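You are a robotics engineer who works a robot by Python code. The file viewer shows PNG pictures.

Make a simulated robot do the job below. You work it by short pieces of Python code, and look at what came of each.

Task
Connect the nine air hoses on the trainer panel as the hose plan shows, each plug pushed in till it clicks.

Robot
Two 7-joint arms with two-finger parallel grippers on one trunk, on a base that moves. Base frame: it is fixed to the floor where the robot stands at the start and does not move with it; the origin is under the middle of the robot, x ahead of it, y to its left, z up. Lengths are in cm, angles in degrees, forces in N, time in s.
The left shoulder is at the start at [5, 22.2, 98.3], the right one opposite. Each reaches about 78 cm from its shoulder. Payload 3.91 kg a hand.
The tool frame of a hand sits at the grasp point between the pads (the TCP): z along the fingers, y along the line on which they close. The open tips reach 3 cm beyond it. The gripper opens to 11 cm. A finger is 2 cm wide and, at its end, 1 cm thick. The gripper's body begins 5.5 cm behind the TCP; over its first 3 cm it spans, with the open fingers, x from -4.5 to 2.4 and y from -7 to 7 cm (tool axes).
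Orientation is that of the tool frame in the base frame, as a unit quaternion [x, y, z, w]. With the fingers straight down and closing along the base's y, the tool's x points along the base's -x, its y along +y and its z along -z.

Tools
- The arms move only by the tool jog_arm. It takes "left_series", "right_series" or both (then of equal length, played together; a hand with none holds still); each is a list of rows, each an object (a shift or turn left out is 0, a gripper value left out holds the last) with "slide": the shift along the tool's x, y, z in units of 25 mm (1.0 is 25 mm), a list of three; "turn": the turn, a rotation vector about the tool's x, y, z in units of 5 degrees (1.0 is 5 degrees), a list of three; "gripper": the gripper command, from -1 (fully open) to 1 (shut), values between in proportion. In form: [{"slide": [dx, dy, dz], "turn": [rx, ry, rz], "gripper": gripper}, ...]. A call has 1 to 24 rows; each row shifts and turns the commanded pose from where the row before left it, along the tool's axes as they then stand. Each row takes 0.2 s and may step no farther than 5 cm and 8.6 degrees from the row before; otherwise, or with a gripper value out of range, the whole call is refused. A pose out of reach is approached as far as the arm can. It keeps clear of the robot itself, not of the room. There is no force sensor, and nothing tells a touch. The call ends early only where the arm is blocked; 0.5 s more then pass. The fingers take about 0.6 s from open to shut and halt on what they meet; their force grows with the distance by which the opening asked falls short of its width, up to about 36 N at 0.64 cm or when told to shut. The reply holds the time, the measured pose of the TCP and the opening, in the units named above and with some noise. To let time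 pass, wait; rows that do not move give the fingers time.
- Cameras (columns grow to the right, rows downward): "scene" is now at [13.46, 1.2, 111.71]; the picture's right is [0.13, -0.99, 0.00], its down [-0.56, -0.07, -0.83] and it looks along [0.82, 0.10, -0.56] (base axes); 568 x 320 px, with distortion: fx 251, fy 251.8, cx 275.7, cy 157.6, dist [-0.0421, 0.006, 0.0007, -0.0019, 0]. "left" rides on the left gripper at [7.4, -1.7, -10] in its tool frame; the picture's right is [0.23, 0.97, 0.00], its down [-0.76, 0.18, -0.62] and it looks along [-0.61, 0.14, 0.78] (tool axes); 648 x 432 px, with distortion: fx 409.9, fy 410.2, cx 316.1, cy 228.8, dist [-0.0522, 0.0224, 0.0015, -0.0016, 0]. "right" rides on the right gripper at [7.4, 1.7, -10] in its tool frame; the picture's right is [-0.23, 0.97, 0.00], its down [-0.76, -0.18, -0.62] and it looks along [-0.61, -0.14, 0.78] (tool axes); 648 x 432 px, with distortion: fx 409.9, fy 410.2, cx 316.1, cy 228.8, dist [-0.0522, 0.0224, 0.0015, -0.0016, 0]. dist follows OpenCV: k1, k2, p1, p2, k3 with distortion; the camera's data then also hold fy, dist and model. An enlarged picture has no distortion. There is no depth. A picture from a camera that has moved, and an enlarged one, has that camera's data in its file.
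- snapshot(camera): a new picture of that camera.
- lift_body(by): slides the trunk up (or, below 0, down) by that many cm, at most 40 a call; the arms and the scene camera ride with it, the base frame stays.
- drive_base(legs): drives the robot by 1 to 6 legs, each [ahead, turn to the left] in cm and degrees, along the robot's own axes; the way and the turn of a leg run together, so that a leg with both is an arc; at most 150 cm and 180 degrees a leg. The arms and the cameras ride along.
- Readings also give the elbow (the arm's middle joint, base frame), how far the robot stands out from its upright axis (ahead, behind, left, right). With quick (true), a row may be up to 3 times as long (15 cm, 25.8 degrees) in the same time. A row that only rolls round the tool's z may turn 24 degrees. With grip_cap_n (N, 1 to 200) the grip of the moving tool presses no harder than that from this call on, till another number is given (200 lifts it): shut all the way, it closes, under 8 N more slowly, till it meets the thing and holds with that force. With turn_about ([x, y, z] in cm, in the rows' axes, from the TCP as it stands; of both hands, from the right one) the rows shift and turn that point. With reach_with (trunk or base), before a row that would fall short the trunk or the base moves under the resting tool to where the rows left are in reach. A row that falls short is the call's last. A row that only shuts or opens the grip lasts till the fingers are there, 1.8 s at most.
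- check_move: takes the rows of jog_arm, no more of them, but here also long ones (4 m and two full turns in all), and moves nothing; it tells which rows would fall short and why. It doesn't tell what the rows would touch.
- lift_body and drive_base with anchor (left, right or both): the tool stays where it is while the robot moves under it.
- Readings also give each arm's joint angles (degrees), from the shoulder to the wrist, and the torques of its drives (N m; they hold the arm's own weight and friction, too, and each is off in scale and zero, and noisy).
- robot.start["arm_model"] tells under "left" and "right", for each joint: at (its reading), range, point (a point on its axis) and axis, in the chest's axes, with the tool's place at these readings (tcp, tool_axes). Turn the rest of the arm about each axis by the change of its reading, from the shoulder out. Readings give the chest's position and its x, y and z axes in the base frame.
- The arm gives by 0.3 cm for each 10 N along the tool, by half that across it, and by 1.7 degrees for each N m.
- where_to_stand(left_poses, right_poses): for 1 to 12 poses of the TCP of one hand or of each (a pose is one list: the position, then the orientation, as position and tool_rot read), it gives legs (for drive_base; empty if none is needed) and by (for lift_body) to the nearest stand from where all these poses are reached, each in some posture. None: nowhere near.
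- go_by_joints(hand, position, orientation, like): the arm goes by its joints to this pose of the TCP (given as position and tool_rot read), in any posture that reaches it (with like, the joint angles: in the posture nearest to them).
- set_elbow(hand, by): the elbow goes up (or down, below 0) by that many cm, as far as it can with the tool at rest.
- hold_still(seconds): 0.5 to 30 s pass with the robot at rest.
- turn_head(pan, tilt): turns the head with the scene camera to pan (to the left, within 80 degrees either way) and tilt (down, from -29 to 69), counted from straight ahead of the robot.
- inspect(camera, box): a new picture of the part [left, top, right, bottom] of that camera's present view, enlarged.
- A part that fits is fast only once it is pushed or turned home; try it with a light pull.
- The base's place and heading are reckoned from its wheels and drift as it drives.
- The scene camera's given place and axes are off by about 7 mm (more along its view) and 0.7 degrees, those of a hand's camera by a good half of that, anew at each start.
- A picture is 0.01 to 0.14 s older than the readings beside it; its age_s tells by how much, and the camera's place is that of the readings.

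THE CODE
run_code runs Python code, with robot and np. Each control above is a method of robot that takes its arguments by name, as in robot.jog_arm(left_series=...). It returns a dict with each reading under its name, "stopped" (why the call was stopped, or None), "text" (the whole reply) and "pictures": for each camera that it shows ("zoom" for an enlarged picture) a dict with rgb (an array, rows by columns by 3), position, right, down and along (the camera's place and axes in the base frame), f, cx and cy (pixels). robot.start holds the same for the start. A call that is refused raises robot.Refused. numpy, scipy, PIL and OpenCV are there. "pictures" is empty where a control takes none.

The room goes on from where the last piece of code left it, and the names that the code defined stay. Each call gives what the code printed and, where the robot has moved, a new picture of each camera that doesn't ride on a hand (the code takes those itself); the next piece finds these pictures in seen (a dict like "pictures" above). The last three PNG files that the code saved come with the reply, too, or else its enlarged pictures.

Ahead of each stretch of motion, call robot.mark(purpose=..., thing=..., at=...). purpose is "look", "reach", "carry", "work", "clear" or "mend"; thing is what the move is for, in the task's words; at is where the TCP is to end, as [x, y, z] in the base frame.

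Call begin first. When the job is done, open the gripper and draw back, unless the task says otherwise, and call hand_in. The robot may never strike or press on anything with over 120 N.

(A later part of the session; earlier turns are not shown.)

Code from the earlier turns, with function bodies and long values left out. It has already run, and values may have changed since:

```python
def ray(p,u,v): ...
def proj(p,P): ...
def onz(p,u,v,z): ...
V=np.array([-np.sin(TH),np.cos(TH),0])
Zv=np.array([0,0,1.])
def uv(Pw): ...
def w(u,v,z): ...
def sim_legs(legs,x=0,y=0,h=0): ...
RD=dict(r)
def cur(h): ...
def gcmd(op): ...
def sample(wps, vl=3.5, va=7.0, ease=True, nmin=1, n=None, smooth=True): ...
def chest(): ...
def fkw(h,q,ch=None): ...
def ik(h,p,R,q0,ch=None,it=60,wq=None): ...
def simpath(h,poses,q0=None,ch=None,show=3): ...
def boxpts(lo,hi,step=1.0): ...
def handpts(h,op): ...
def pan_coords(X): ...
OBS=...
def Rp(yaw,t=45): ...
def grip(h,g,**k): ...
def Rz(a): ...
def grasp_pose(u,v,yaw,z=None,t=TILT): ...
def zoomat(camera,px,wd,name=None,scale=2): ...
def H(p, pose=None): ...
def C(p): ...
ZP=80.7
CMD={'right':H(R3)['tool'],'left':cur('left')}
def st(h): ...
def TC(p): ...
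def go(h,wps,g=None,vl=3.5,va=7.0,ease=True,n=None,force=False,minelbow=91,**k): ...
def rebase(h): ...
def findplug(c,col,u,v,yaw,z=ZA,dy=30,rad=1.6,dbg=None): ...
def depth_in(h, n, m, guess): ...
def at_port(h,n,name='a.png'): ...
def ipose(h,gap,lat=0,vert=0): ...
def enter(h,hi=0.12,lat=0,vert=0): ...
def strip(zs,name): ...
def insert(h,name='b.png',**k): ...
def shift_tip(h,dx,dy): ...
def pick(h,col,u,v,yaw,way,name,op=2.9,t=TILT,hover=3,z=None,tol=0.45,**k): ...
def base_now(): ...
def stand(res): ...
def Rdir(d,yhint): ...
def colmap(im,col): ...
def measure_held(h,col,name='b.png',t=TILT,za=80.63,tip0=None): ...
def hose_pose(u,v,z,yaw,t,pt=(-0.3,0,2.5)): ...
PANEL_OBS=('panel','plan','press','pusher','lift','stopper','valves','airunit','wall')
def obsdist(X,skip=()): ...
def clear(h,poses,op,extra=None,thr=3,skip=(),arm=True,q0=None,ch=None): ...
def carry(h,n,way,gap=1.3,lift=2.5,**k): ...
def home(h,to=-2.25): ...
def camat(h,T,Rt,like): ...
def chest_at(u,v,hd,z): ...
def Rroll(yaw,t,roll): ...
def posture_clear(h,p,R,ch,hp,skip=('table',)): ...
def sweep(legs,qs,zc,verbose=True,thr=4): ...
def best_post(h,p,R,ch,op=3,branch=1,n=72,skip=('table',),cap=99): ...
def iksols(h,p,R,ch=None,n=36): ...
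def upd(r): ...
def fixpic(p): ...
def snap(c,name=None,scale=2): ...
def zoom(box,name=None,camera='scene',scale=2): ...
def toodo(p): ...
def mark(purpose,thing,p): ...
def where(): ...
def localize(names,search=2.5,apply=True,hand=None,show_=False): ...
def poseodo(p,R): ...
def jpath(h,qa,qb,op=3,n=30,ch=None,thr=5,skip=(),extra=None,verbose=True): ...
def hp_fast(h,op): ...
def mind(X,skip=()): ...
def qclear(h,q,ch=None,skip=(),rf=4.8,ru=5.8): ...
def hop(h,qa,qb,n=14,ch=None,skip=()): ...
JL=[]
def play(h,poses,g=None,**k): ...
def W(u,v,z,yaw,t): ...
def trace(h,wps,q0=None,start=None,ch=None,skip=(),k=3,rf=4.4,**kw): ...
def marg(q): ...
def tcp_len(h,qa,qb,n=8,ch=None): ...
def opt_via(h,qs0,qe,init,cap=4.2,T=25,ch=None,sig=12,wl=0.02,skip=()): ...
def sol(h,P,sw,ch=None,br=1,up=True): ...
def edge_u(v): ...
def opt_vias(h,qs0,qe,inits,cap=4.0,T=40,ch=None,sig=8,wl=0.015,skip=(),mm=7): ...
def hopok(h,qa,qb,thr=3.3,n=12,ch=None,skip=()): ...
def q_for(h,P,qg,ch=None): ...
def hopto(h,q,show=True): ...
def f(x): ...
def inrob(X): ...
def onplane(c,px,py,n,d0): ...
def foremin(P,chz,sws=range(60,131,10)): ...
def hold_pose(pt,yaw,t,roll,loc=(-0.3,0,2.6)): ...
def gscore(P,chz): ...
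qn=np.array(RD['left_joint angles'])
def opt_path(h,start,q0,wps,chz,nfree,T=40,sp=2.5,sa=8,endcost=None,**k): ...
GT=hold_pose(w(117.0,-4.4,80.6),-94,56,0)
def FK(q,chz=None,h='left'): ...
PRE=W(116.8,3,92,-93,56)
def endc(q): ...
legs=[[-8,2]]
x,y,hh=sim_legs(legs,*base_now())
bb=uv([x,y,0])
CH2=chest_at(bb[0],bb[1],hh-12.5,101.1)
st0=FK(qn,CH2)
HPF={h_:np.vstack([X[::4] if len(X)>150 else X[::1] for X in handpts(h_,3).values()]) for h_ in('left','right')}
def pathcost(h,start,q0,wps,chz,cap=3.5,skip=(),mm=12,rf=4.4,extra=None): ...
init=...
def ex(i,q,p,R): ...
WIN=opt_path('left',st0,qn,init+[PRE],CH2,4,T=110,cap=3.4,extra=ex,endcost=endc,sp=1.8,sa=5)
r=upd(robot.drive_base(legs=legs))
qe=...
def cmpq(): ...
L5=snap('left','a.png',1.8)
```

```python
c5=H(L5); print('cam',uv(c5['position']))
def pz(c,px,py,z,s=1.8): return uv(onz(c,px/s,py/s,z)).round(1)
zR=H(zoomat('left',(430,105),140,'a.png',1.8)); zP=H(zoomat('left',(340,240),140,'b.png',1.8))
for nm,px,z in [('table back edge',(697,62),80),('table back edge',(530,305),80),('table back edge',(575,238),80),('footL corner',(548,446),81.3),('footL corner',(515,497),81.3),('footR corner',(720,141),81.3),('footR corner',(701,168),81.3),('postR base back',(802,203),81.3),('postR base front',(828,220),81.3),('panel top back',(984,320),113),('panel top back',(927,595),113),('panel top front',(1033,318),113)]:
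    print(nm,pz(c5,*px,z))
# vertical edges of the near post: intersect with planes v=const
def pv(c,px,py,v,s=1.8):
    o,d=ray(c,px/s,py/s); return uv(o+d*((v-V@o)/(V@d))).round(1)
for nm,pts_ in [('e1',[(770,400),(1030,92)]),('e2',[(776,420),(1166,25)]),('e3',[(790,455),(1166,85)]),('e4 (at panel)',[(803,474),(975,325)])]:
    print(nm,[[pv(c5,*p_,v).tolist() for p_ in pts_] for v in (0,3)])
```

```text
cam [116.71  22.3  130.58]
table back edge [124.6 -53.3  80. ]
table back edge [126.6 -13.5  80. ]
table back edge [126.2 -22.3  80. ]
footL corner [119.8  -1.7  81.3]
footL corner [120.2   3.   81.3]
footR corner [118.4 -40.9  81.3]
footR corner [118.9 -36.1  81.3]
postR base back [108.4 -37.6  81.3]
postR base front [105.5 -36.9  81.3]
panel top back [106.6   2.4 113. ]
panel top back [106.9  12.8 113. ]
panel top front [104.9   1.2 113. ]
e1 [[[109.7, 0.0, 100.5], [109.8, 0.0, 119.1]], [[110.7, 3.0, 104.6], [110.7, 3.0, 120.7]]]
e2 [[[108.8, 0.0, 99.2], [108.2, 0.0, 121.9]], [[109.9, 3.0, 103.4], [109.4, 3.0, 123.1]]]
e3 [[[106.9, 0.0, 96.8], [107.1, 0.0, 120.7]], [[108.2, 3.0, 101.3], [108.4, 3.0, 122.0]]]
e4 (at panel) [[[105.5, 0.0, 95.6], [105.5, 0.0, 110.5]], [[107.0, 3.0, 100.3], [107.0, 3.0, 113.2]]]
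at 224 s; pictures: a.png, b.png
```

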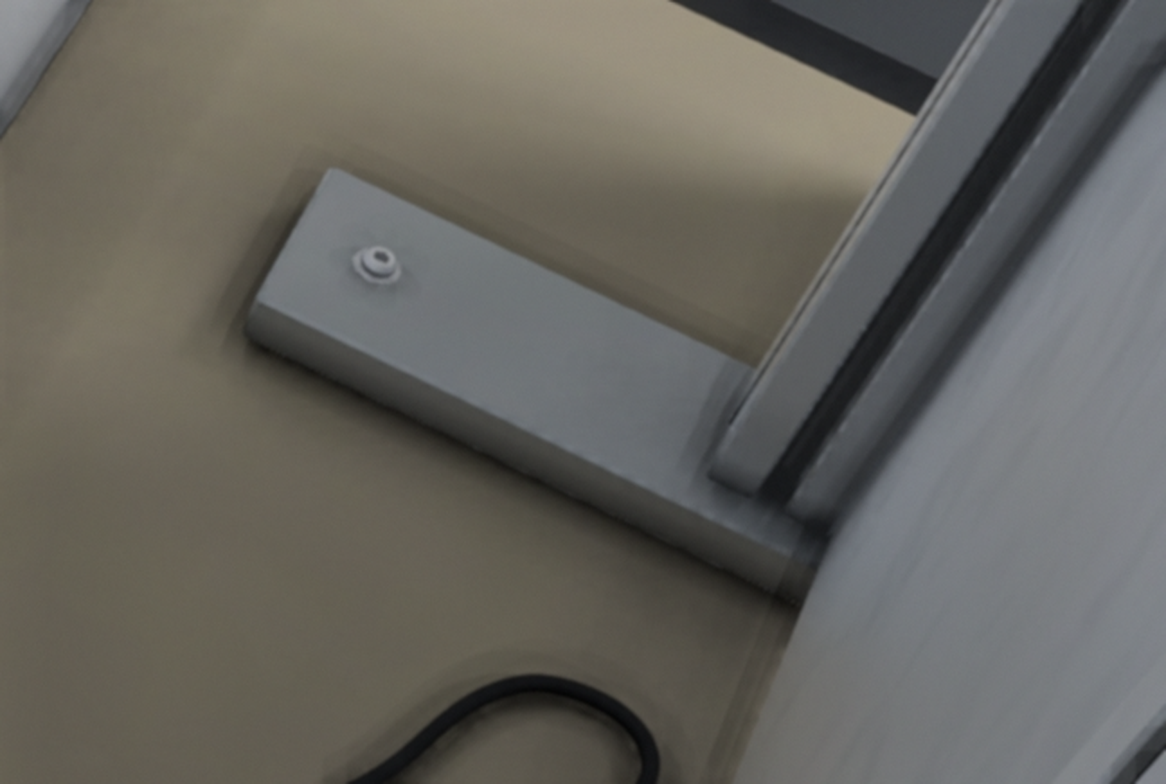

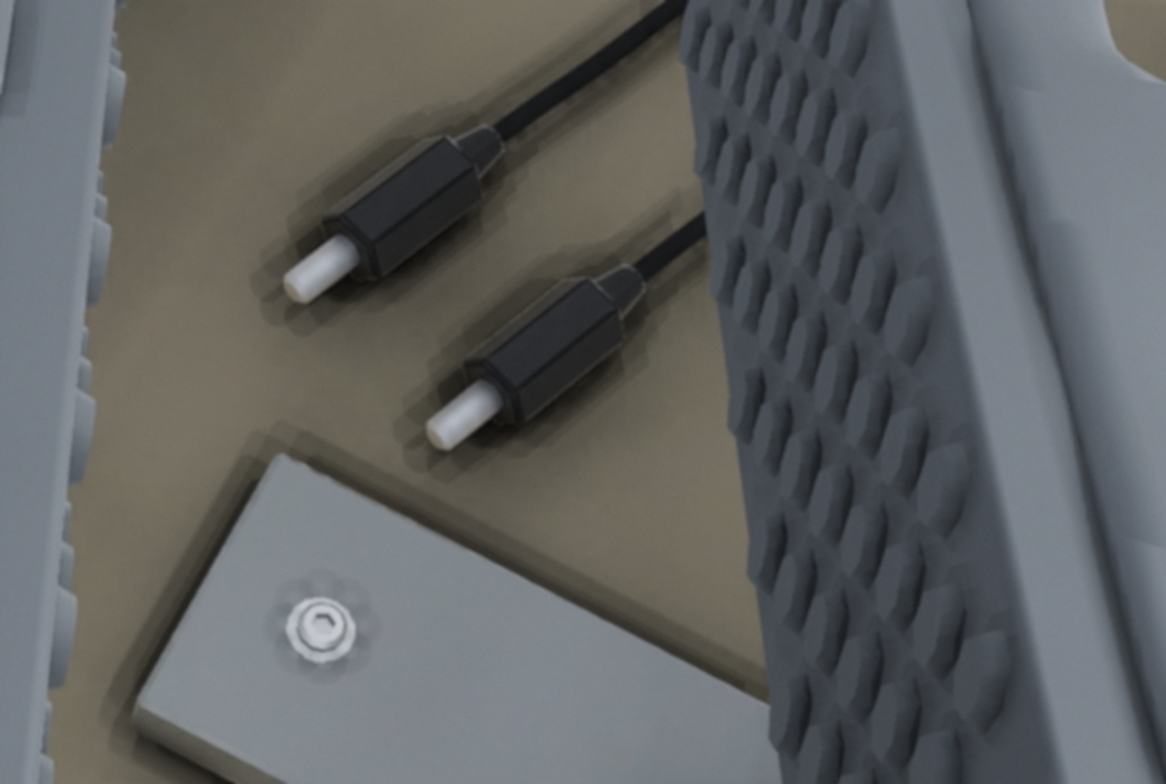

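```python
tc=TC(L5); o,d=ray(tc,20/1.8,466/1.8); print('rail corner',o+d*((-5.5-o[2])/d[2])); o,d=ray(tc,1150/1.8,630/1.8); print(o+d*((-5.5-o[2])/d[2]))
def zz(c,px,py,z): return uv(onz(c,px/1.8,py/1.8,z)).round(2)
print('near tip',zz(zP,440,436,80.6),'body front',zz(zP,490,395,80.6),'rear',zz(zP,612,300,80.6),'far tip',zz(zP,297,290,80.6),'foot edge',zz(zP,281,455,81.3),zz(zP,765,706,81.3),'screw',zz(zP,321,628,81.5))
print('postR',zz(zR,710,472,81.3),zz(zR,810,527,81.3),'foot near edge',zz(zR,258,300,81.3),zz(zR,795,555,81.3),'far edge',zz(zR,330,168,81.3),zz(zR,752,368,81.3))
print(findplug(zP,'k',116.4,-5.7,66))
print(pan_coords(np.array([w(109.6,2.3,90),w(126.6,-13.5,80),w(124.6,-53.3,80),w(106.9,12.8,113)])))
```

```text
rail corner [ 2.16 -5.51 -5.5 ]
[ 2.32  5.59 -5.5 ]
near tip [117.69  -3.65  80.6 ] body front [117.24  -4.75  80.6 ] rear [116.07  -7.43  80.6 ] far tip [120.92  -4.97  80.6 ] foot edge [119.84  -1.73  81.3 ] [111.13  -1.43  81.3 ] screw [118.03   0.78  81.5 ]
postR [108.24 -37.33  81.3 ] [105.83 -37.05  81.3 ] foot near edge [118.6  -36.39  81.3 ] [105.94 -36.06  81.3 ] far edge [118.48 -41.23  81.3 ] [108.18 -40.94  81.3 ]
(array([116.74,  -6.52,  52.  ]), 0.671323835849762)
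[[108.73   2.3   90.  ]
 [126.35 -13.5   80.  ]
 [125.9  -53.3   80.  ]
 [105.62  12.8  113.  ]]
at 224 s; pictures: none, as the robot has not moved
```

```python
OBS['postL']=([105.8,-0.8,80],[108.9,2.5,143]); OBS['wall']=([125.9,-250,0],[140,150,250]); OBS['footL']=([101,-1.75,80],[120.3,3.3,81.35]); OBS['panel']=([104,-52.5,79],[105.8,13.7,113])
PANEL_OBS=tuple(PANEL_OBS)+('postL',)
LO=np.array([OBS[k][0] for k in OBS],float); HI=np.array([OBS[k][1] for k in OBS],float); ON=list(OBS); ISP=np.array([k in PANEL_OBS for k in ON])
_handpts=handpts
def handpts(h,op):
    d=_handpts(h,op)
    if op<5: d['body']=boxpts([-4.5,-5.8,-12],[2.5,5.8,-5.5])
    return d
HPF={h_:np.vstack([X[::3] if len(X)>150 else X for X in handpts(h_,2.8).values()]) for h_ in('left','right')}
for yaw,t in [(-94,56),(-96,56),(-96,58),(-98,58)]:
    GT=hold_pose(w(117.05,-5.15,80.75),yaw,t,0,(-0.35,0,2.75)); PRE=(GT[0]+w(0.2,3.5,6),GT[1])
    ps=sample([CMD['left'],W(116.8,8,109,-89,68),(PRE[0]+w(0,1.5,5),Rp(yaw+1,t+2)),PRE]); ps2=sample([PRE,GT],vl=2)
    o=simpath('left',ps+ps2,show=0); f=np.linspace(0,1,60)[:,None]
    print(yaw,t,'fore',[round(obsdist(a[2][3]+f*(a[2][5]-a[2][3]))['panel']-4.2,1) for a in o[-8:]],o[-1][0].round(),'err %.2f'%max(a[1] for a in o),clear('left',ps+ps2,2.7,thr=2,skip=('table',),arm=False))
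```

```text
-94 56 fore [5.1, 4.4, 4.1, 3.6, 2.7, 1.8, 1.0, 0.6] [  86.   83. -114.   33.   -6.   56.  -86.] err 0.02 {('body', 'postL'): (1.9, 15), ('finger', 'footL'): (0.5, 16), ('body', 'footL'): (0.8, 16)}
-96 56 fore [5.1, 4.4, 4.0, 3.5, 2.6, 1.6, 0.7, 0.3] [  81.   80. -111.   27.   -4.   61.  -88.] err 0.02 {('finger', 'footL'): (0.4, 16), ('body', 'footL'): (0.7, 16)}
-96 58 fore [5.4, 4.7, 4.4, 3.9, 2.9, 1.9, 1.0, 0.5] [  81.   80. -116.   27.    2.   61.  -91.] err 0.01 {('finger', 'footL'): (0.3, 16), ('body', 'footL'): (0.6, 16)}
-98 58 fore [5.4, 4.6, 4.2, 3.7, 2.6, 1.4, 0.4, -0.2] [  74.   76. -111.   17.    5.   68.  -92.] err 0.01 {('finger', 'footL'): (0.2, 16), ('body', 'footL'): (0.5, 16)}
at 224 s; pictures: none, as the robot has not moved
```

```python
yaw,t=-93,57
GT=hold_pose(w(117.05,-5.15,80.75),yaw,t,0,(-0.35,0,2.75)); PRE=(GT[0]+w(0.2,2.6,3.6),GT[1])
mark('reach','black hose behind the panel',GT[0])
wp=[W(116.9,8,109,-89,68),(PRE[0]+w(0,2.4,7),Rp(yaw+1,t+2)),PRE]
trace('left',wp,k=3,rf=4.2)
go('left',wp,g=gcmd(2.7),vl=3.0); st('left'); cmpq()
L6=snap('left','a.png',1.8); c=C(snap('scene')); zoomat('scene',proj(c,w(108,17,97)),170,'b.png',2)
c6=H(L6); zP=H(zoomat('left',proj(c6,w(117,-5,80.6)),200,'c.png',1.8)); print(findplug(zP,'k',116.6,-5.9,66,dy=8))
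```

```text
2 [117.  10. 113.] [105. 100. -48.  56. -82.  83. -39.] e 0.0 m 32 E [ 94.  36. 102.] 3.5 ('upper', 'rod2')
5 [117.   6. 103.] [104. 102. -73.  54. -61.  72. -52.] e 0.0 m 43 E [ 94.  37. 101.] 2.7 ('upper', 'rod2')
8 [117.   2.  93.] [102.  99. -94.  50. -46.  62. -64.] e 0.0 m 47 E [ 94.  35. 101.] 3.6 ('hand', 'postL')
11 [117.  -0.  86.] [  98.   92. -111.   43.  -24.   55.  -78.] e 0.0 m 35 E [ 95.  32. 101.] 2.0 ('hand', 'postL')
worst (np.float64(2.0), ('hand', 'postL'), 11) maxerr 0.02 n 12
left cmd [117.36  -0.44  86.14] dev [-0.16  0.03 -0.04] [ 0.07  0.42 -0.02] op 2.65 q [  92.   92. -104.   44.  -25.   55.  -77.] tq [3.52, -0.58, 3.58, -0.72, 0.72, -0.11, -0.16] t 227.6
sim [  98.   92. -111.   43.  -24.   55.  -78.] real [  92.   92. -104.   44.  -25.   55.  -77.] chest z 100.8
(array([115.98,  -6.88,  73.  ]), 0.6587048768997192)
at 228 s; pictures: scene, a.png, b.png, c.png
```

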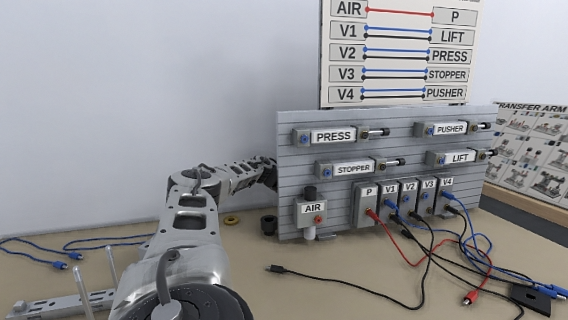

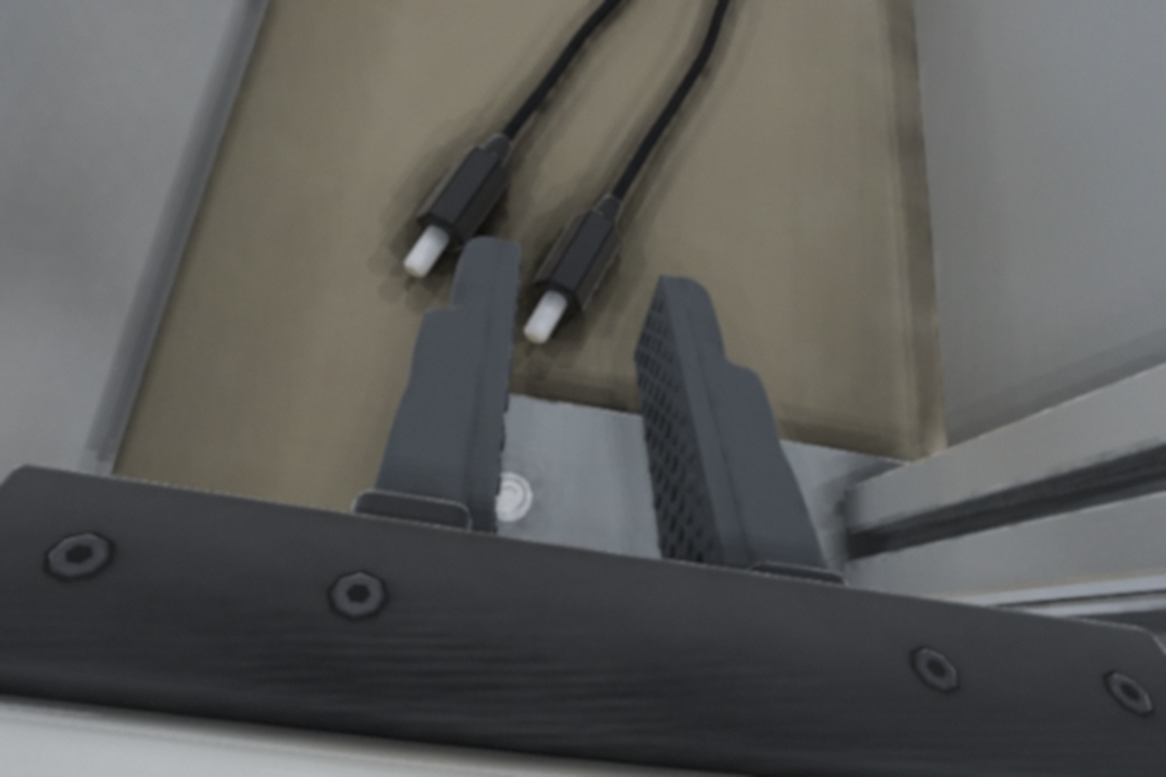

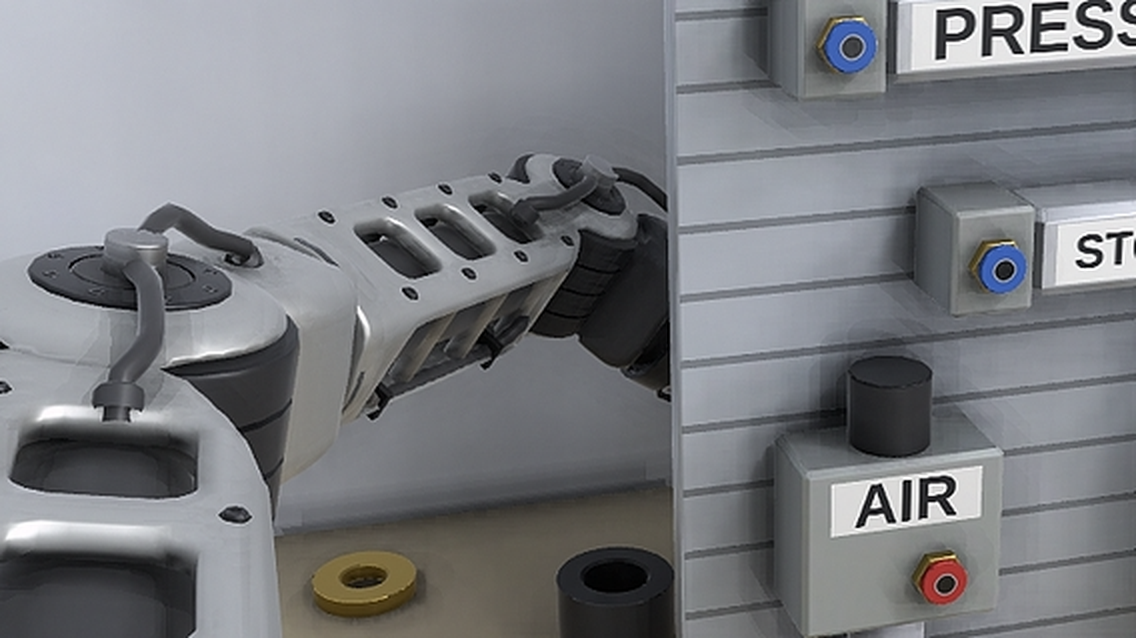

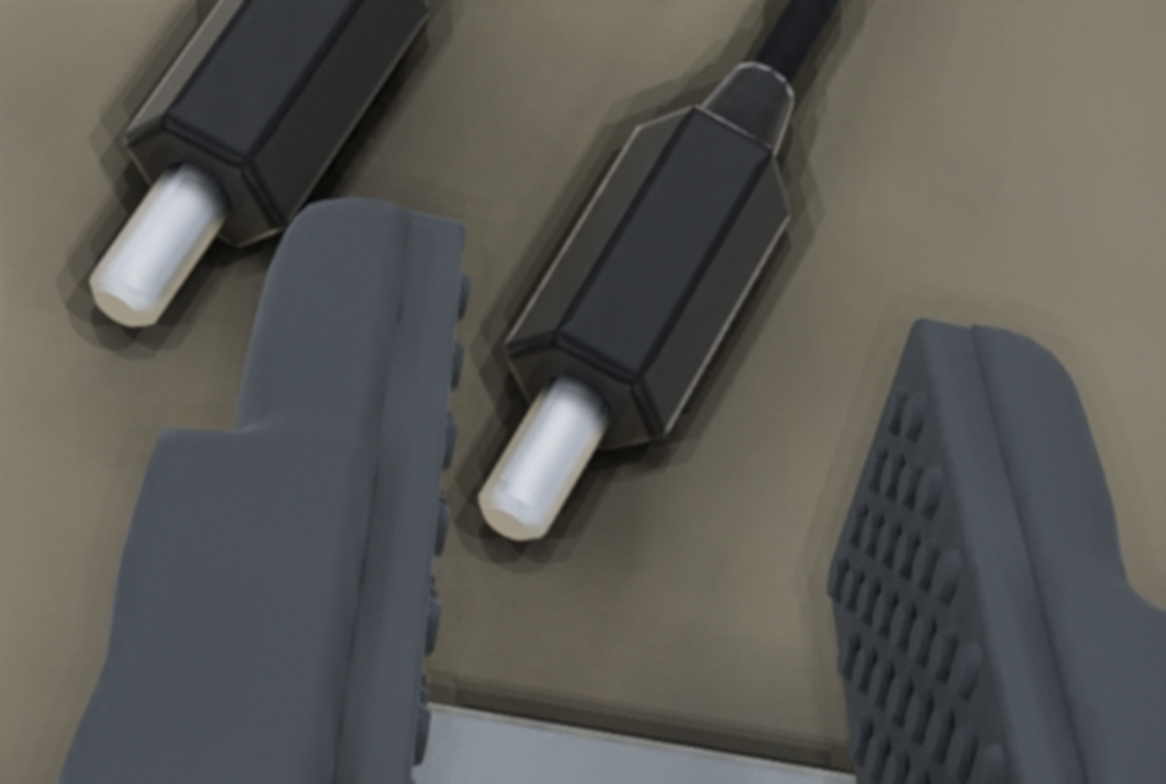

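```python
tipp=zz(zP,518,518,80.6); fr=zz(zP,583,388,80.6); rr=zz(zP,712,168,80.6); print(tipp,fr,rr,'foot',zz(zP,432,705,81.3),zz(zP,850,772,81.3))
d=(fr-rr)/np.linalg.norm(fr-rr); gp=fr-0.45*d; print(gp)
GT=hold_pose(w(gp[0]+0.1,gp[1],80.78),yaw,t,0,(-0.35,0,2.75))
wp=[(GT[0]+w(0,0.4,1.5),GT[1]),GT]
trace('left',wp,k=1,rf=4.2,vl=1.5,skip=('table',))
tq0=RD['left_joint torques']
go('left',wp,vl=1.3); st('left'); cmpq()
L7=snap('left','a.png',1.8); c=C(snap('scene')); zoomat('scene',proj(c,w(108,17,97)),120,'b.png',2);
```

```text
[117.43  -3.84  80.6 ] [117.    -5.07  80.6 ] [116.06  -7.32  80.6 ] foot [118.02  -1.93  81.3 ] [114.83  -1.84  81.3 ]
[116.83  -5.49  80.6 ]
0 [117.  -1.  86.] [  92.   91. -105.   43.  -24.   55.  -77.] e 0.0 m 41 E [ 95.  31. 100.] 1.9 ('hand', 'postL')
1 [117.  -2.  85.] [  90.   89. -107.   41.  -21.   54.  -79.] e 0.0 m 39 E [ 95.  30. 100.] 1.8 ('hand', 'postL')
2 [117.  -3.  84.] [  88.   87. -108.   39.  -16.   53.  -81.] e 0.0 m 37 E [ 95.  29. 100.] 1.2 ('fore', 'panel')
3 [117.  -3.  83.] [  86.   86. -109.   38.  -12.   53.  -83.] e 0.0 m 35 E [ 95.  28. 100.] 0.9 ('fore', 'panel')
4 [117.  -3.  83.] [  85.   85. -110.   37.  -10.   53.  -84.] e 0.0 m 35 E [ 95.  28. 100.] 0.5 ('hand', 'footL')
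worst (np.float64(0.5), ('hand', 'footL'), 4) maxerr 0.01 n 5
left cmd [117.04  -3.37  82.57] dev [-0.09 -0.   -0.03] [-0.12  0.38 -0.02] op 2.65 q [  84.   85. -109.   37.  -10.   53.  -85.] tq [5.13, 2.13, 2.61, -2.07, 0.59, -0.17, -0.11] t 228.9
sim [  85.   85. -110.   37.  -10.   53.  -84.] real [  84.   85. -109.   37.  -10.   53.  -85.] chest z 100.8
at 229 s; pictures: scene, a.png, b.png
```

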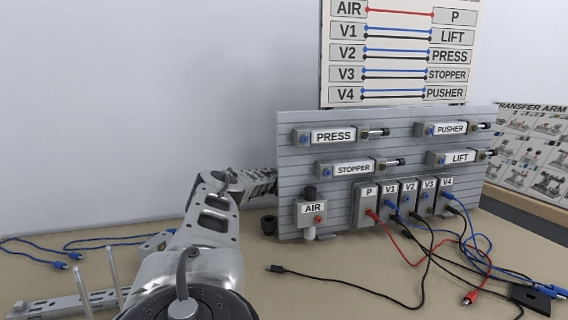

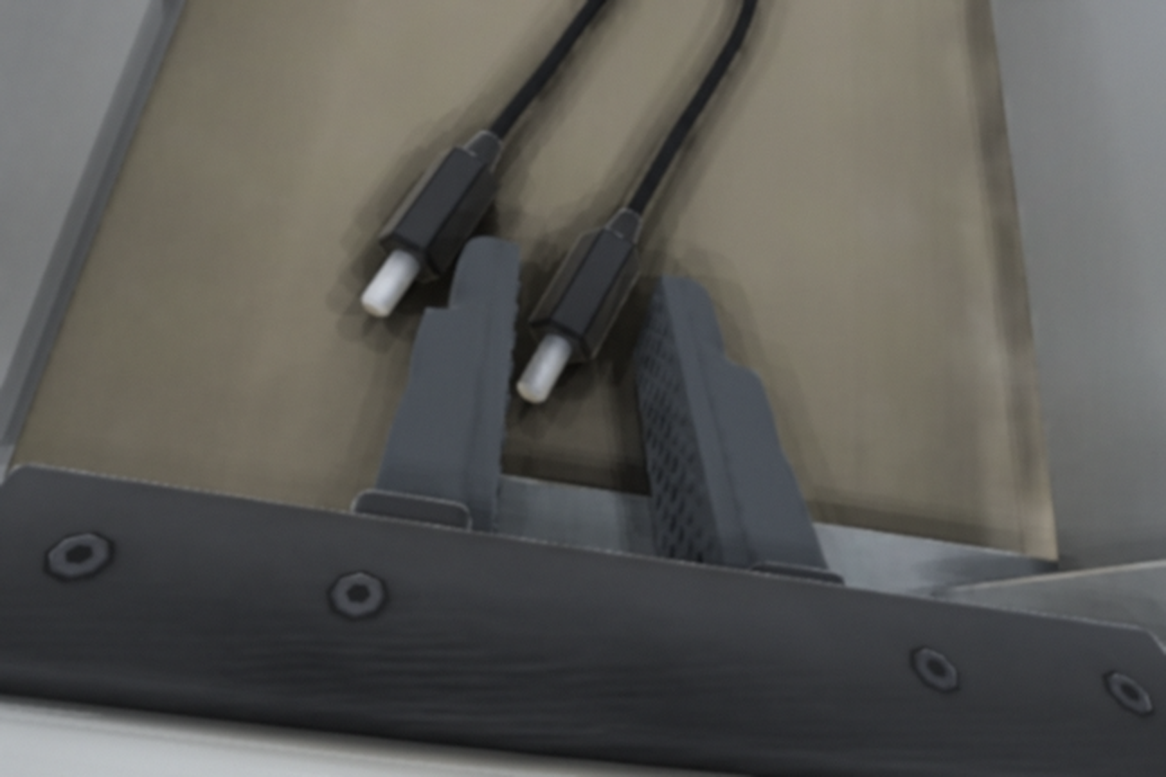

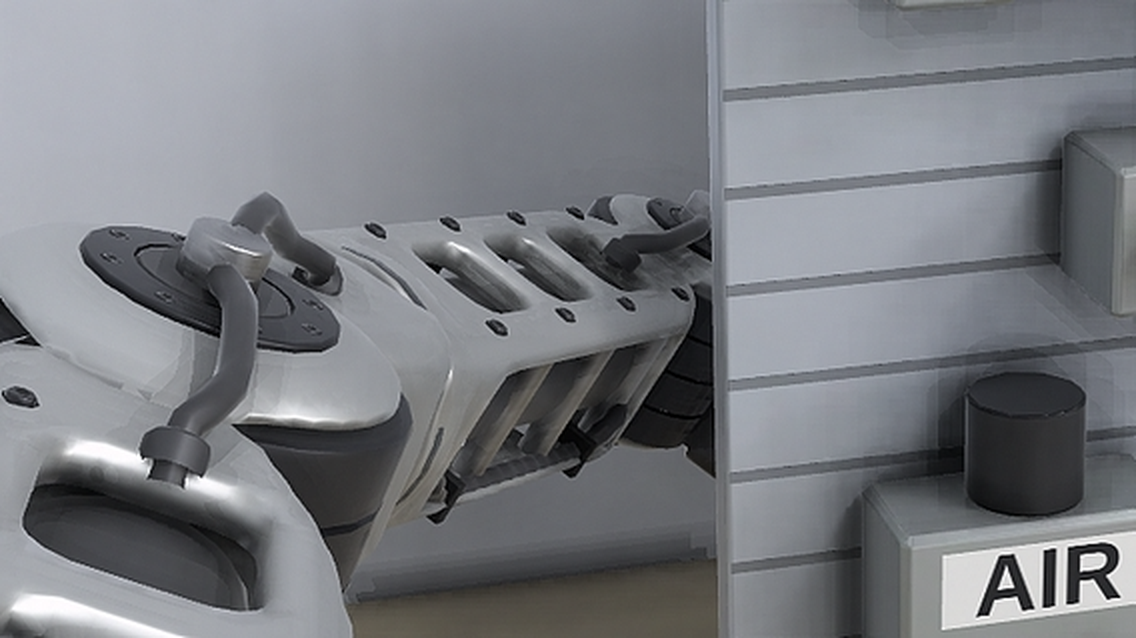

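```python
grip('left',1); print(RD['left_opening']); L8=snap('left','a.png',1.5)
```

```text
1.36
at 230 s; pictures: scene, a.png
```

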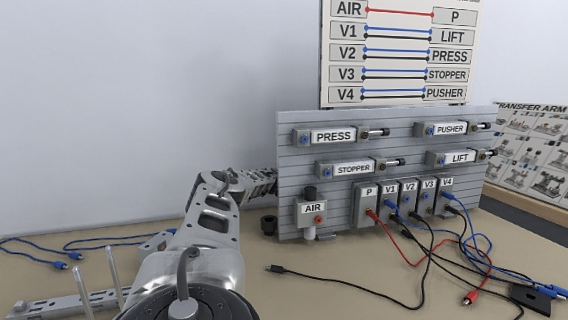

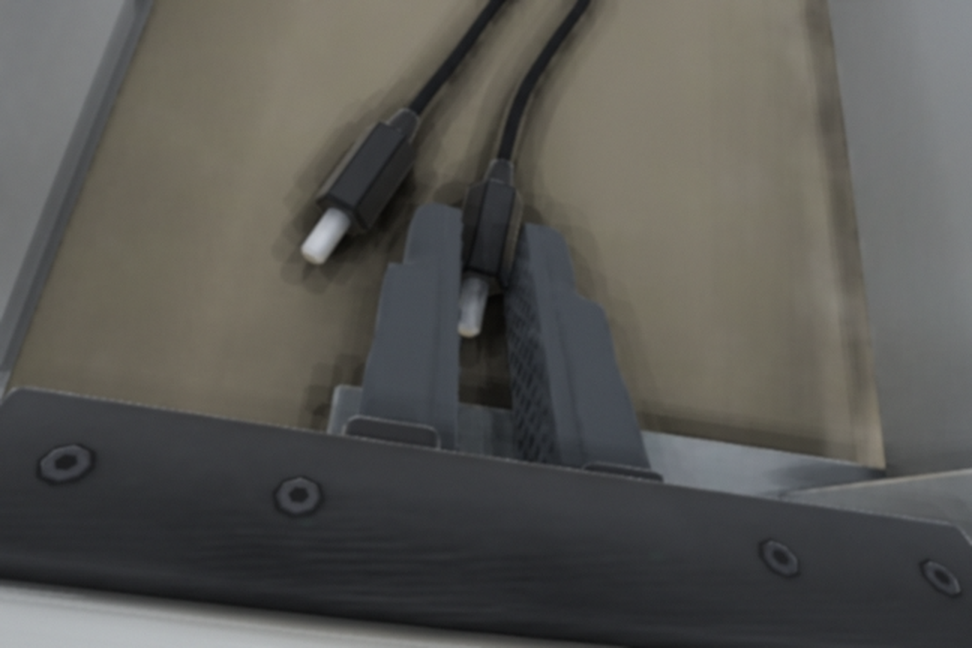

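```python
qg=np.array(RD['left_joint angles']); CH=chest()
out1=[PRE,(PRE[0]+w(0,2.4,7),Rp(-92,59)),W(116.9,8,109,-89,68)]
q1,_=trace('left',out1,k=4,rf=4.2)
for q in ([120,92,-32,56,-100,85,-28],[128,92,-32,62,-100,55,-18],[130,90,-35,88,-100,50,10],[135,75,-50,95,-100,55,40]):
    p,R,pts,_=fkw('left',np.array(q,float)); print(q,uv(p).round(),uv(R[:,2]).round(2),uv(R[:,0]).round(2),uv(pts[3]).round())
```

```text
3 [117.   2.  93.] [ 98.  99. -90.  50. -45.  62. -64.] e 0.0 m 48 E [ 95.  35. 101.] 3.5 ('hand', 'postL')
7 [117.   7. 106.] [101. 102. -64.  54. -63.  74. -50.] e 0.0 m 40 E [ 94.  37. 101.] 2.6 ('upper', 'rod2')
9 [117.   8. 109.] [101. 101. -56.  53. -69.  79. -47.] e 0.0 m 36 E [ 94.  36. 101.] 3.1 ('upper', 'rod2')
worst (np.float64(1.3), ('hand', 'footL'), 0) maxerr 0.01 n 10
[120, 92, -32, 56, -100, 85, -28] [118.  15. 124.] [ 0.25 -0.97 -0.06] [ 0.12 -0.03  0.99] [ 95.  33. 102.]
[128, 92, -32, 62, -100, 55, -18] [119.  23. 136.] [ 0.45 -0.73  0.51] [-0.    0.57  0.82] [ 95.  33. 102.]
[130, 90, -35, 88, -100, 50, 10] [101.  22. 145.] [ 0.18 -0.69  0.7 ] [0.07 0.72 0.69] [ 95.  33. 103.]
[135, 75, -50, 95, -100, 55, 40] [ 85.   9. 146.] [-0.14 -0.85  0.5 ] [0.43 0.41 0.81] [ 93.  27. 108.]
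at 230 s; pictures: none, as the robot has not moved
```

```python
S_=out1[-1]
init=[FK(q) for q in ([118,93,-33,56,-98,82,-28],[128,93,-30,64,-100,58,-16],[131,90,-35,90,-100,60,12])]
END=FK([140,62,-58,92,-104,72,42]); print(uv(END[0]),uv(END[1][:,2]),uv(END[1][:,0]))
def ex(i,q,p,R):
    a=uv(p); c=0.01*max(0,q[1]-100)**2+0.004*max(0,q[0]-145)**2
    if a[0]<114.5: c+=0.05*max(0,137-a[2])**2
    if 100<a[0]<115: c+=0.05*max(0,22-a[1])**2
    return c
WOUT=opt_path('left',S_,q1,init+[END],CH,3,T=50,cap=3.6,extra=ex,sp=1.8,sa=5)
qe,_=trace('left',out1+WOUT,k=2)
qs={'left':qe,'right':np.array(RD['right_joint angles'])}
print(sweep([[-19,4]],qs,101,thr=6))
```

```text
[ 77.65   1.96 143.86] [-0.13 -0.97  0.2 ] [0.3  0.15 0.94]
evals 364 cost 2.66
1 [117.  -0.  87.] [  93.   94. -103.   45.  -28.   56.  -75.] e 0.0 m 42 E [ 95.  32. 100.] 2.2 ('hand', 'postL')
3 [117.   2.  93.] [ 98.  99. -89.  51. -46.  62. -63.] e 0.0 m 48 E [ 95.  35. 101.] 3.6 ('hand', 'wall')
5 [117.   4. 100.] [100. 102. -77.  55. -56.  68. -55.] e 0.0 m 44 E [ 94.  37. 101.] 2.5 ('upper', 'rod2')
7 [117.   7. 106.] [101. 102. -63.  55. -64.  75. -49.] e 0.0 m 40 E [ 94.  37. 101.] 2.5 ('upper', 'rod2')
9 [117.  10. 113.] [101.  99. -45.  54. -78.  81. -42.] e 0.0 m 33 E [ 94.  36. 102.] 3.6 ('upper', 'rod2')
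11 [118.  13. 119.] [ 103.   89.  -17.   51. -107.   92.  -37.] e 0.0 m 22 E [ 95.  32. 103.] 4.5 ('hand', 'wall')
13 [119.  16. 125.] [ 131.   78.  -14.   46. -131.   99.  -42.] e 0.0 m 16 E [ 94.  29. 107.] 4.5 ('hand', 'wall')
15 [118.  20. 130.] [ 144.   74.  -12.   44. -133.   98.  -40.] e 0.0 m 16 E [ 94.  29. 109.] 5.6 ('hand', 'wall')
17 [115.  22. 135.] [ 138.   73.   -5.   51. -126.   94.  -33.] e 0.0 m 20 E [ 93.  28. 109.] 8.2 ('hand', 'wall')
19 [109.  22. 139.] [ 126.   70.    4.   66. -119.   91.  -21.] e 0.0 m 24 E [ 93.  26. 108.] 10.6 ('upper', 'post')
21 [103.  22. 142.] [ 115.   67.   12.   81. -117.   88.  -10.] e 0.0 m 27 E [ 93.  23. 107.] 9.3 ('upper', 'press')
23 [ 97.  20. 142.] [ 118.   64.    5.   87. -118.   93.    2.] e 0.0 m 21 E [ 92.  22. 109.] 8.9 ('upper', 'press')
25 [ 92.  16. 143.] [ 120.   59.   -0.   91. -119.   97.   12.] e 0.0 m 18 E [ 91.  20. 110.] 8.3 ('upper', 'press')
27 [ 86.  12. 144.] [ 119.   53.   -5.   94. -122.   98.   21.] e 0.0 m 16 E [ 89.  17. 111.] 8.3 ('upper', 'press')
29 [ 81.   6. 144.] [ 118.   46.  -11.   94. -125.   97.   28.] e 0.0 m 17 E [ 87.  14. 112.] 9.5 ('upper', 'press')
31 [ 78.   2. 144.] [ 116.   41.  -14.   92. -127.   95.   31.] e 0.0 m 19 E [ 85.  13. 113.] 10.8 ('upper', 'press')
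worst (np.float64(1.3), ('hand', 'footL'), 0) maxerr 0.02 n 32
end [41.5  54.87] -84.19228459819263
{}
at 230 s; pictures: none, as the robot has not moved
```

```python
mark('carry','black hose from behind the panel to the front of the table',w(68,13,82.5))
go('left',out1+WOUT[:2]); st('left'); cmpq()
snap('scene','a.png',2); snap('left','b.png',1.3);
```

```text
left cmd [116.16  21.46 132.85] dev [-0.03  0.02 -0.05] [0.02 0.07 0.07] op 1.36 q [ 140.   74.   -8.   49. -127.   95.  -35.] tq [0.06, -11.44, -3.05, 2.28, 0.63, -0.75, -0.18] t 233.7
sim [ 141.   74.   -7.   48. -128.   95.  -35.] real [ 140.   74.   -8.   49. -127.   95.  -35.] chest z 101.0
at 235 s; pictures: scene, a.png, b.png
```

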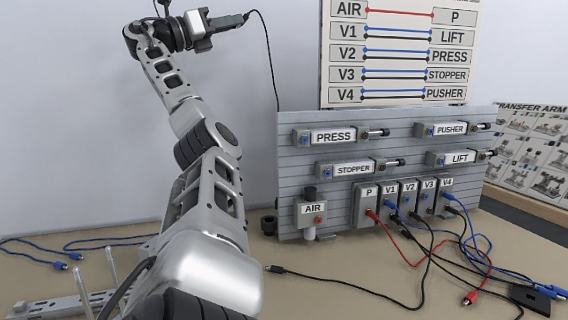

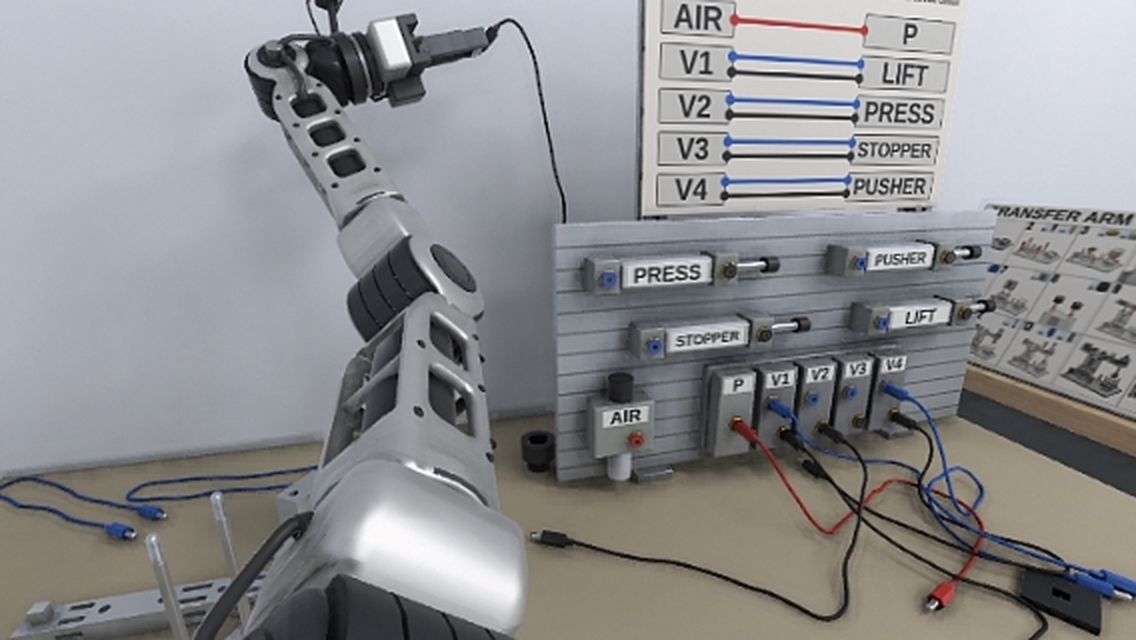

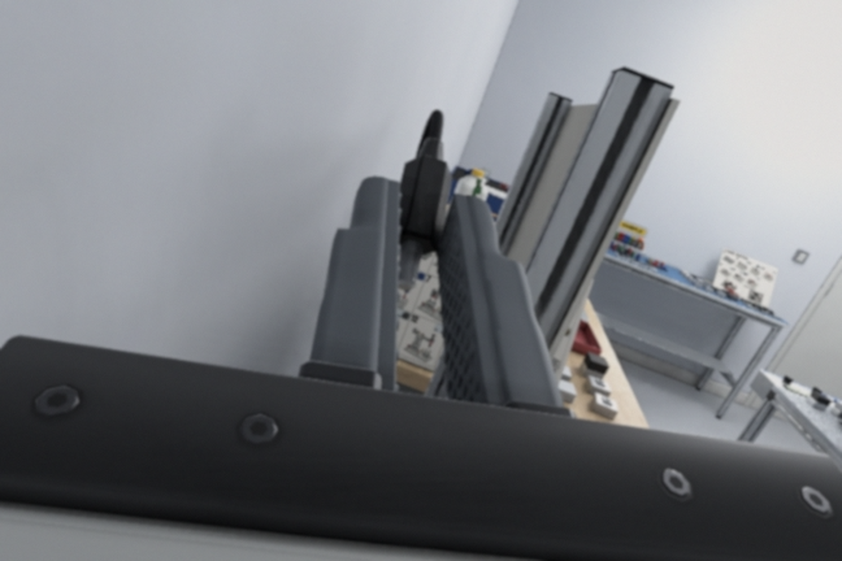

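```python
pc,Rc0=CMD['left']; print(uv(Rc0[:,2]),uv(Rc0[:,0]))
R2_=WOUT[2][1]; print(uv(R2_[:,2]),uv(R2_[:,0]))
END=(w(79,2,138),Rp(-97,95))
init=[(w(113,29,140),Rp(-78,112)),(w(102,30,142),Rp(-84,112)),(w(88,17,141),Rp(-92,104))]
def ex(i,q,p,R):
    a=uv(p); c=0.01*max(0,q[1]-100)**2+0.004*max(0,q[0]-150)**2
    if 90<a[0]<112: c+=0.1*max(0,139.5-a[2])**2
    if 100<a[0]<111: c+=0.1*max(0,28-a[1])**2
    return c
qn=np.array(RD['left_joint angles'])
W2=opt_path('left',CMD['left'],qn,init+[END],chest(),3,T=30,cap=4,extra=ex,sp=1.8,sa=5)
qe,_=trace('left',W2,k=2)
qs={'left':qe,'right':np.array(RD['right_joint angles'])}
print(sweep([[-19,4]],qs,101,thr=6))
```

```text
[ 0.21 -0.94  0.26] [0.06 0.28 0.96]
[ 0.1  -0.82  0.56] [0.03 0.57 0.82]
evals 214 cost 2.02
1 [115.  25. 137.] [ 145.   72.   -8.   52. -128.   92.  -39.] e 0.0 m 23 E [ 93.  29. 110.] 8.3 ('hand', 'wall')
3 [112.  27. 140.] [ 134.   74.   -1.   63. -121.   84.  -40.] e 0.0 m 30 E [ 94.  28. 108.] 10.4 ('upper', 'post')
5 [108.  28. 140.] [ 135.   72.   -0.   69. -121.   91.  -23.] e 0.0 m 24 E [ 93.  27. 109.] 10.6 ('upper', 'post')
7 [104.  29. 141.] [ 135.   70.    2.   77. -120.   97.   -6.] e 0.0 m 18 E [ 93.  27. 109.] 10.6 ('upper', 'post')
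9 [ 99.  26. 140.] [ 121.   70.    7.   91. -121.   97.    6.] e 0.0 m 18 E [ 93.  25. 108.] 10.6 ('upper', 'post')
11 [ 94.  20. 140.] [ 107.   65.   11.  104. -127.   95.   18.] e 0.0 m 19 E [ 92.  21. 106.] 8.2 ('upper', 'press')
13 [ 90.  14. 140.] [ 101.   60.    5.  112. -135.   95.   28.] e 0.0 m 20 E [ 91.  18. 106.] 6.9 ('upper', 'press')
15 [ 85.   9. 139.] [ 104.   56.   -1.  109. -129.   97.   25.] e 0.0 m 18 E [ 90.  17. 107.] 6.9 ('upper', 'press')
17 [ 81.   4. 138.] [ 106.   51.   -7.  104. -124.   99.   20.] e 0.0 m 16 E [ 88.  15. 108.] 7.5 ('upper', 'press')
19 [ 79.   2. 138.] [ 108.   48.  -10.  101. -121.  100.   17.] e 0.0 m 15 E [ 87.  14. 109.] 8.2 ('upper', 'press')
worst (np.float64(6.8), ('upper', 'press'), 14) maxerr 0.02 n 20
end [41.5  54.87] -84.19228459819263
{}
at 235 s; pictures: none, as the robot has not moved
```

```python
def standafter(legs,zc):
    x,y,hh=sim_legs(legs,*base_now()); return (np.array([x,y,zc])+Rz(hh)@np.array([0.1,0.1,0]),Rz(hh))
for zc in (108,113):
    CH3=standafter([[-19,4]],zc); s3=FK(qe,CH3); print(zc,'start',uv(s3[0]).round(),'shoulder',uv(fkw('left',qe,CH3)[2][1]))
    lay=[W(86,29,130,-92,78),W(83,12,112,-92,64),W(76,4,97,-92,57),W(69,8,87,-92,57),W(67.5,14,82.6,-92,57)]
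    ql,_=trace('left',lay,q0=qe,start=s3,ch=CH3,k=4,skip=('table',))
    for nm,P in [('L1',grasp_pose(116.0,41.26,-97,ZP,50)),('L2',grasp_pose(111.5,64.3,-123,ZP,20))]:
        print(nm,[(s[0],s[1].round().astype(int).tolist(),round(qclear('left',s[1],CH3,('table',))[0],1)) for s in iksols('left',*P,CH3,12) if s[1][5]>0 and s[2]>5 and s[1][0]>-20])
```

```text
108 start [ 80.  24. 145.] shoulder [ 64.23  52.06 108.  ]
3 [ 85.  29. 134.] [  86.   61.   12.  112. -104.  111.   17.] e 0.0 m 4 E [ 92.  41. 109.] 6.8 ('upper', 'rod2')
7 [ 86.  25. 123.] [  56.   56.   31.  123. -106.  113.   14.] e 0.0 m 2 E [ 91.  41. 101.] -0.7 ('upper', 'rod2')
11 [ 83.  14. 114.] [  43.   46.   17.  122. -123.  100.   10.] e 0.0 m 15 E [87. 39. 94.] -0.8 ('upper', 'rod2')
15 [ 79.   6. 103.] [  34.   36.    3.  117. -139.   87.    9.] e 0.0 m 24 E [83. 39. 89.] -0.1 ('upper', 'post')
19 [72.  5. 92.] [  19.   29.   -6.  121. -155.   77.   13.] e 0.0 m 9 E [79. 43. 84.] -5.9 ('fore', 'baseplate')
23 [68. 13. 83.] [  -6.   23.   -6.  131. -164.   65.   13.] e 1.3 m 0 E [75. 54. 80.] -6.9 ('fore', 'baseplate')
24 [68. 14. 83.] [ -10.   10.    1.  133. -164.   66.   -2.] e 1.3 m 0 E [69. 55. 79.] -6.9 ('fore', 'baseplate')
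worst (np.float64(-7.0), ('fore', 'baseplate'), 21) maxerr 1.32 n 25
L1 [(np.float64(0.0), [0, 54, 90, 45, -129, 106, -91], np.float64(0.5)), (np.float64(30.0), [-20, 55, 78, 45, -100, 95, -86], np.float64(-0.8)), (np.float64(30.0), [160, 125, -102, 45, -100, 95, -86], np.float64(-0.7)), (np.float64(60.0), [141, 121, -113, 45, -73, 84, -87], np.float64(-1.1)), (np.float64(90.0), [120, 116, -122, 45, -44, 74, -93], np.float64(1.5)), (np.float64(120.0), [96, 109, -128, 45, -13, 68, -104], np.float64(1.5)), (np.float64(150.0), [62, 102, -123, 45, 20, 69, -116], np.float64(1.5)), (np.float64(180.0), [1, 99, -91, 45, 50, 76, -126], np.float64(1.5)), (np.float64(210.0), [118, 78, 123, 45, 79, 86, -131], np.float64(1.5)), (np.float64(240.0), [84, 71, 128, 45, 107, 98, -131], np.float64(1.5)), (np.float64(270.0), [60, 64, 123, 45, 136, 108, -124], np.float64(-0.5))]
L2 [(np.float64(60.0), [120, 130, -89, 50, -102, 106, -117], np.float64(-0.6)), (np.float64(90.0), [100, 129, -101, 50, -75, 93, -117], np.float64(3.6)), (np.float64(120.0), [80, 125, -113, 50, -48, 82, -124], np.float64(7.2)), (np.float64(150.0), [60, 120, -123, 50, -18, 75, -135], np.float64(8.1)), (np.float64(180.0), [37, 112, -129, 50, 12, 74, -148], np.float64(8.1)), (np.float64(210.0), [5, 104, -126, 50, 42, 80, -160], np.float64(8.1)), (np.float64(240.0), [126, 81, 84, 50, 70, 91, -167], np.float64(8.1))]
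113 start [ 80.  24. 150.] shoulder [ 64.23  52.06 113.  ]
3 [ 85.  28. 138.] [  79.   61.   17.  116. -105.  109.   18.] e 0.0 m 6 E [ 92.  41. 112.] 10.4 ('upper', 'rod2')
7 [ 86.  28. 126.] [  46.   55.   44.  128. -102.  113.   13.] e 0.0 m 1 E [ 90.  42. 103.] 1.0 ('upper', 'rod2')
11 [ 84.  17. 117.] [  33.   42.   30.  128. -122.  101.    6.] e 0.0 m 13 E [86. 41. 96.] -1.3 ('upper', 'rod2')
15 [ 81.   8. 106.] [  27.   33.   12.  120. -139.   86.    3.] e 0.0 m 24 E [82. 41. 92.] 0.8 ('upper', 'post')
19 [75.  4. 95.] [  17.   24.    0.  116. -154.   74.    4.] e 0.0 m 9 E [77. 43. 88.] -4.6 ('upper', 'post')
23 [68. 10. 85.] [  -5.   -2.    6.  122. -164.   63.  -16.] e 1.3 m 0 E [63. 53. 83.] -3.1 ('fore', 'baseplate')
25 [68. 14. 83.] [ -10.  -18.   15.  126. -164.   61.  -34.] e 0.4 m 0 E [55. 54. 85.] -1.3 ('hand', 'baseplate')
worst (np.float64(-4.9), ('fore', 'post'), 21) maxerr 1.26 n 26
L1 [(np.float64(0.0), [0, 54, 90, 36, -131, 100, -99], np.float64(1.0)), (np.float64(30.0), [-15, 55, 74, 36, -102, 91, -95], np.float64(1.5)), (np.float64(30.0), [165, 125, -106, 36, -102, 91, -95], np.float64(1.5)), (np.float64(60.0), [150, 121, -122, 36, -73, 82, -95], np.float64(1.5)), (np.float64(90.0), [135, 115, -138, 36, -44, 74, -100], np.float64(1.5)), (np.float64(180.0), [-6, 89, -84, 36, 50, 76, -126], np.float64(1.5)), (np.float64(270.0), [45, 65, 138, 36, 137, 101, -124], np.float64(1.5))]
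L2 [(np.float64(60.0), [126, 130, -95, 45, -105, 101, -121], np.float64(2.5)), (np.float64(90.0), [108, 128, -109, 45, -77, 89, -121], np.float64(6.5)), (np.float64(120.0), [91, 123, -123, 45, -49, 78, -126], np.float64(8.1)), (np.float64(150.0), [73, 116, -135, 45, -19, 72, -136], np.float64(8.1)), (np.float64(210.0), [21, 98, -140, 45, 43, 77, -159], np.float64(8.1)), (np.float64(240.0), [85, 85, 128, 45, 72, 87, -165], np.float64(8.1)), (np.float64(300.0), [17, 67, 138, 45, 128, 109, -161], np.float64(3.3))]
at 235 s; pictures: none, as the robot has not moved
```

```python
CH3=standafter([[-19,4]],111)
lay=[W(86,29,130,-92,78),W(83,12,112,-92,64),W(76,4,97,-92,57),W(69,8,87,-92,57),W(67.5,14,82.6,-92,57)]
for s in iksols('left',*END,chest(),36):
    if s[1][5]>0 and s[2]>3 and s[1][1]<90 and s[1][0]>100:
        print(s[0],s[1].round(),uv(s[3]).round(),end=' | '); ql,_=trace('left',lay,q0=s[1],start=FK(s[1],CH3),ch=CH3,k=0,skip=('table',)); print('     ->',ql.round())
```

```text
0.0 [ 110.   53.  -16.  101. -116.   95.   20.] [ 89.  16. 109.] | worst (np.float64(-5.9), ('fore', 'baseplate'), 21) maxerr 1.27 n 26
     -> [  -8.  -22.   17.  129. -164.   67.  -38.]
10.0 [ 115.   60.  -27.  101. -110.   88.   23.] [ 91.  19. 109.] | worst (np.float64(-5.8), ('fore', 'baseplate'), 23) maxerr 1.27 n 26
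     -> [  -8.  -22.   17.  129. -164.   67.  -38.]
20.0 [ 124.   67.  -42.  101. -104.   80.   25.] [ 92.  22. 110.] | worst (np.float64(-5.8), ('fore', 'baseplate'), 23) maxerr 1.27 n 26
     -> [  -8.  -22.   17.  129. -164.   67.  -38.]
30.0 [141.  71. -64. 101. -98.  73.  27.] [ 93.  26. 110.] | worst (np.float64(-5.8), ('fore', 'baseplate'), 23) maxerr 1.27 n 26
     -> [  -8.  -22.   17.  129. -164.   67.  -38.]
40.0 [165.  73. -93. 101. -92.  65.  28.] [ 93.  30. 111.] | worst (np.float64(-5.8), ('fore', 'baseplate'), 23) maxerr 1.27 n 26
     -> [  -8.  -22.   17.  129. -164.   67.  -38.]
340.0 [ 107.   38.   -1.  101. -131.  108.   11.] [ 84.  10. 110.] | worst (np.float64(-6.0), ('fore', 'baseplate'), 21) maxerr 1.27 n 26
     -> [  -8.  -22.   17.  129. -164.   67.  -38.]
350.0 [ 107.   46.   -8.  101. -123.  102.   16.] [ 87.  13. 109.] | worst (np.float64(-5.9), ('fore', 'baseplate'), 21) maxerr 1.27 n 26
     -> [  -8.  -22.   17.  129. -164.   67.  -38.]
at 235 s; pictures: none, as the robot has not moved
```

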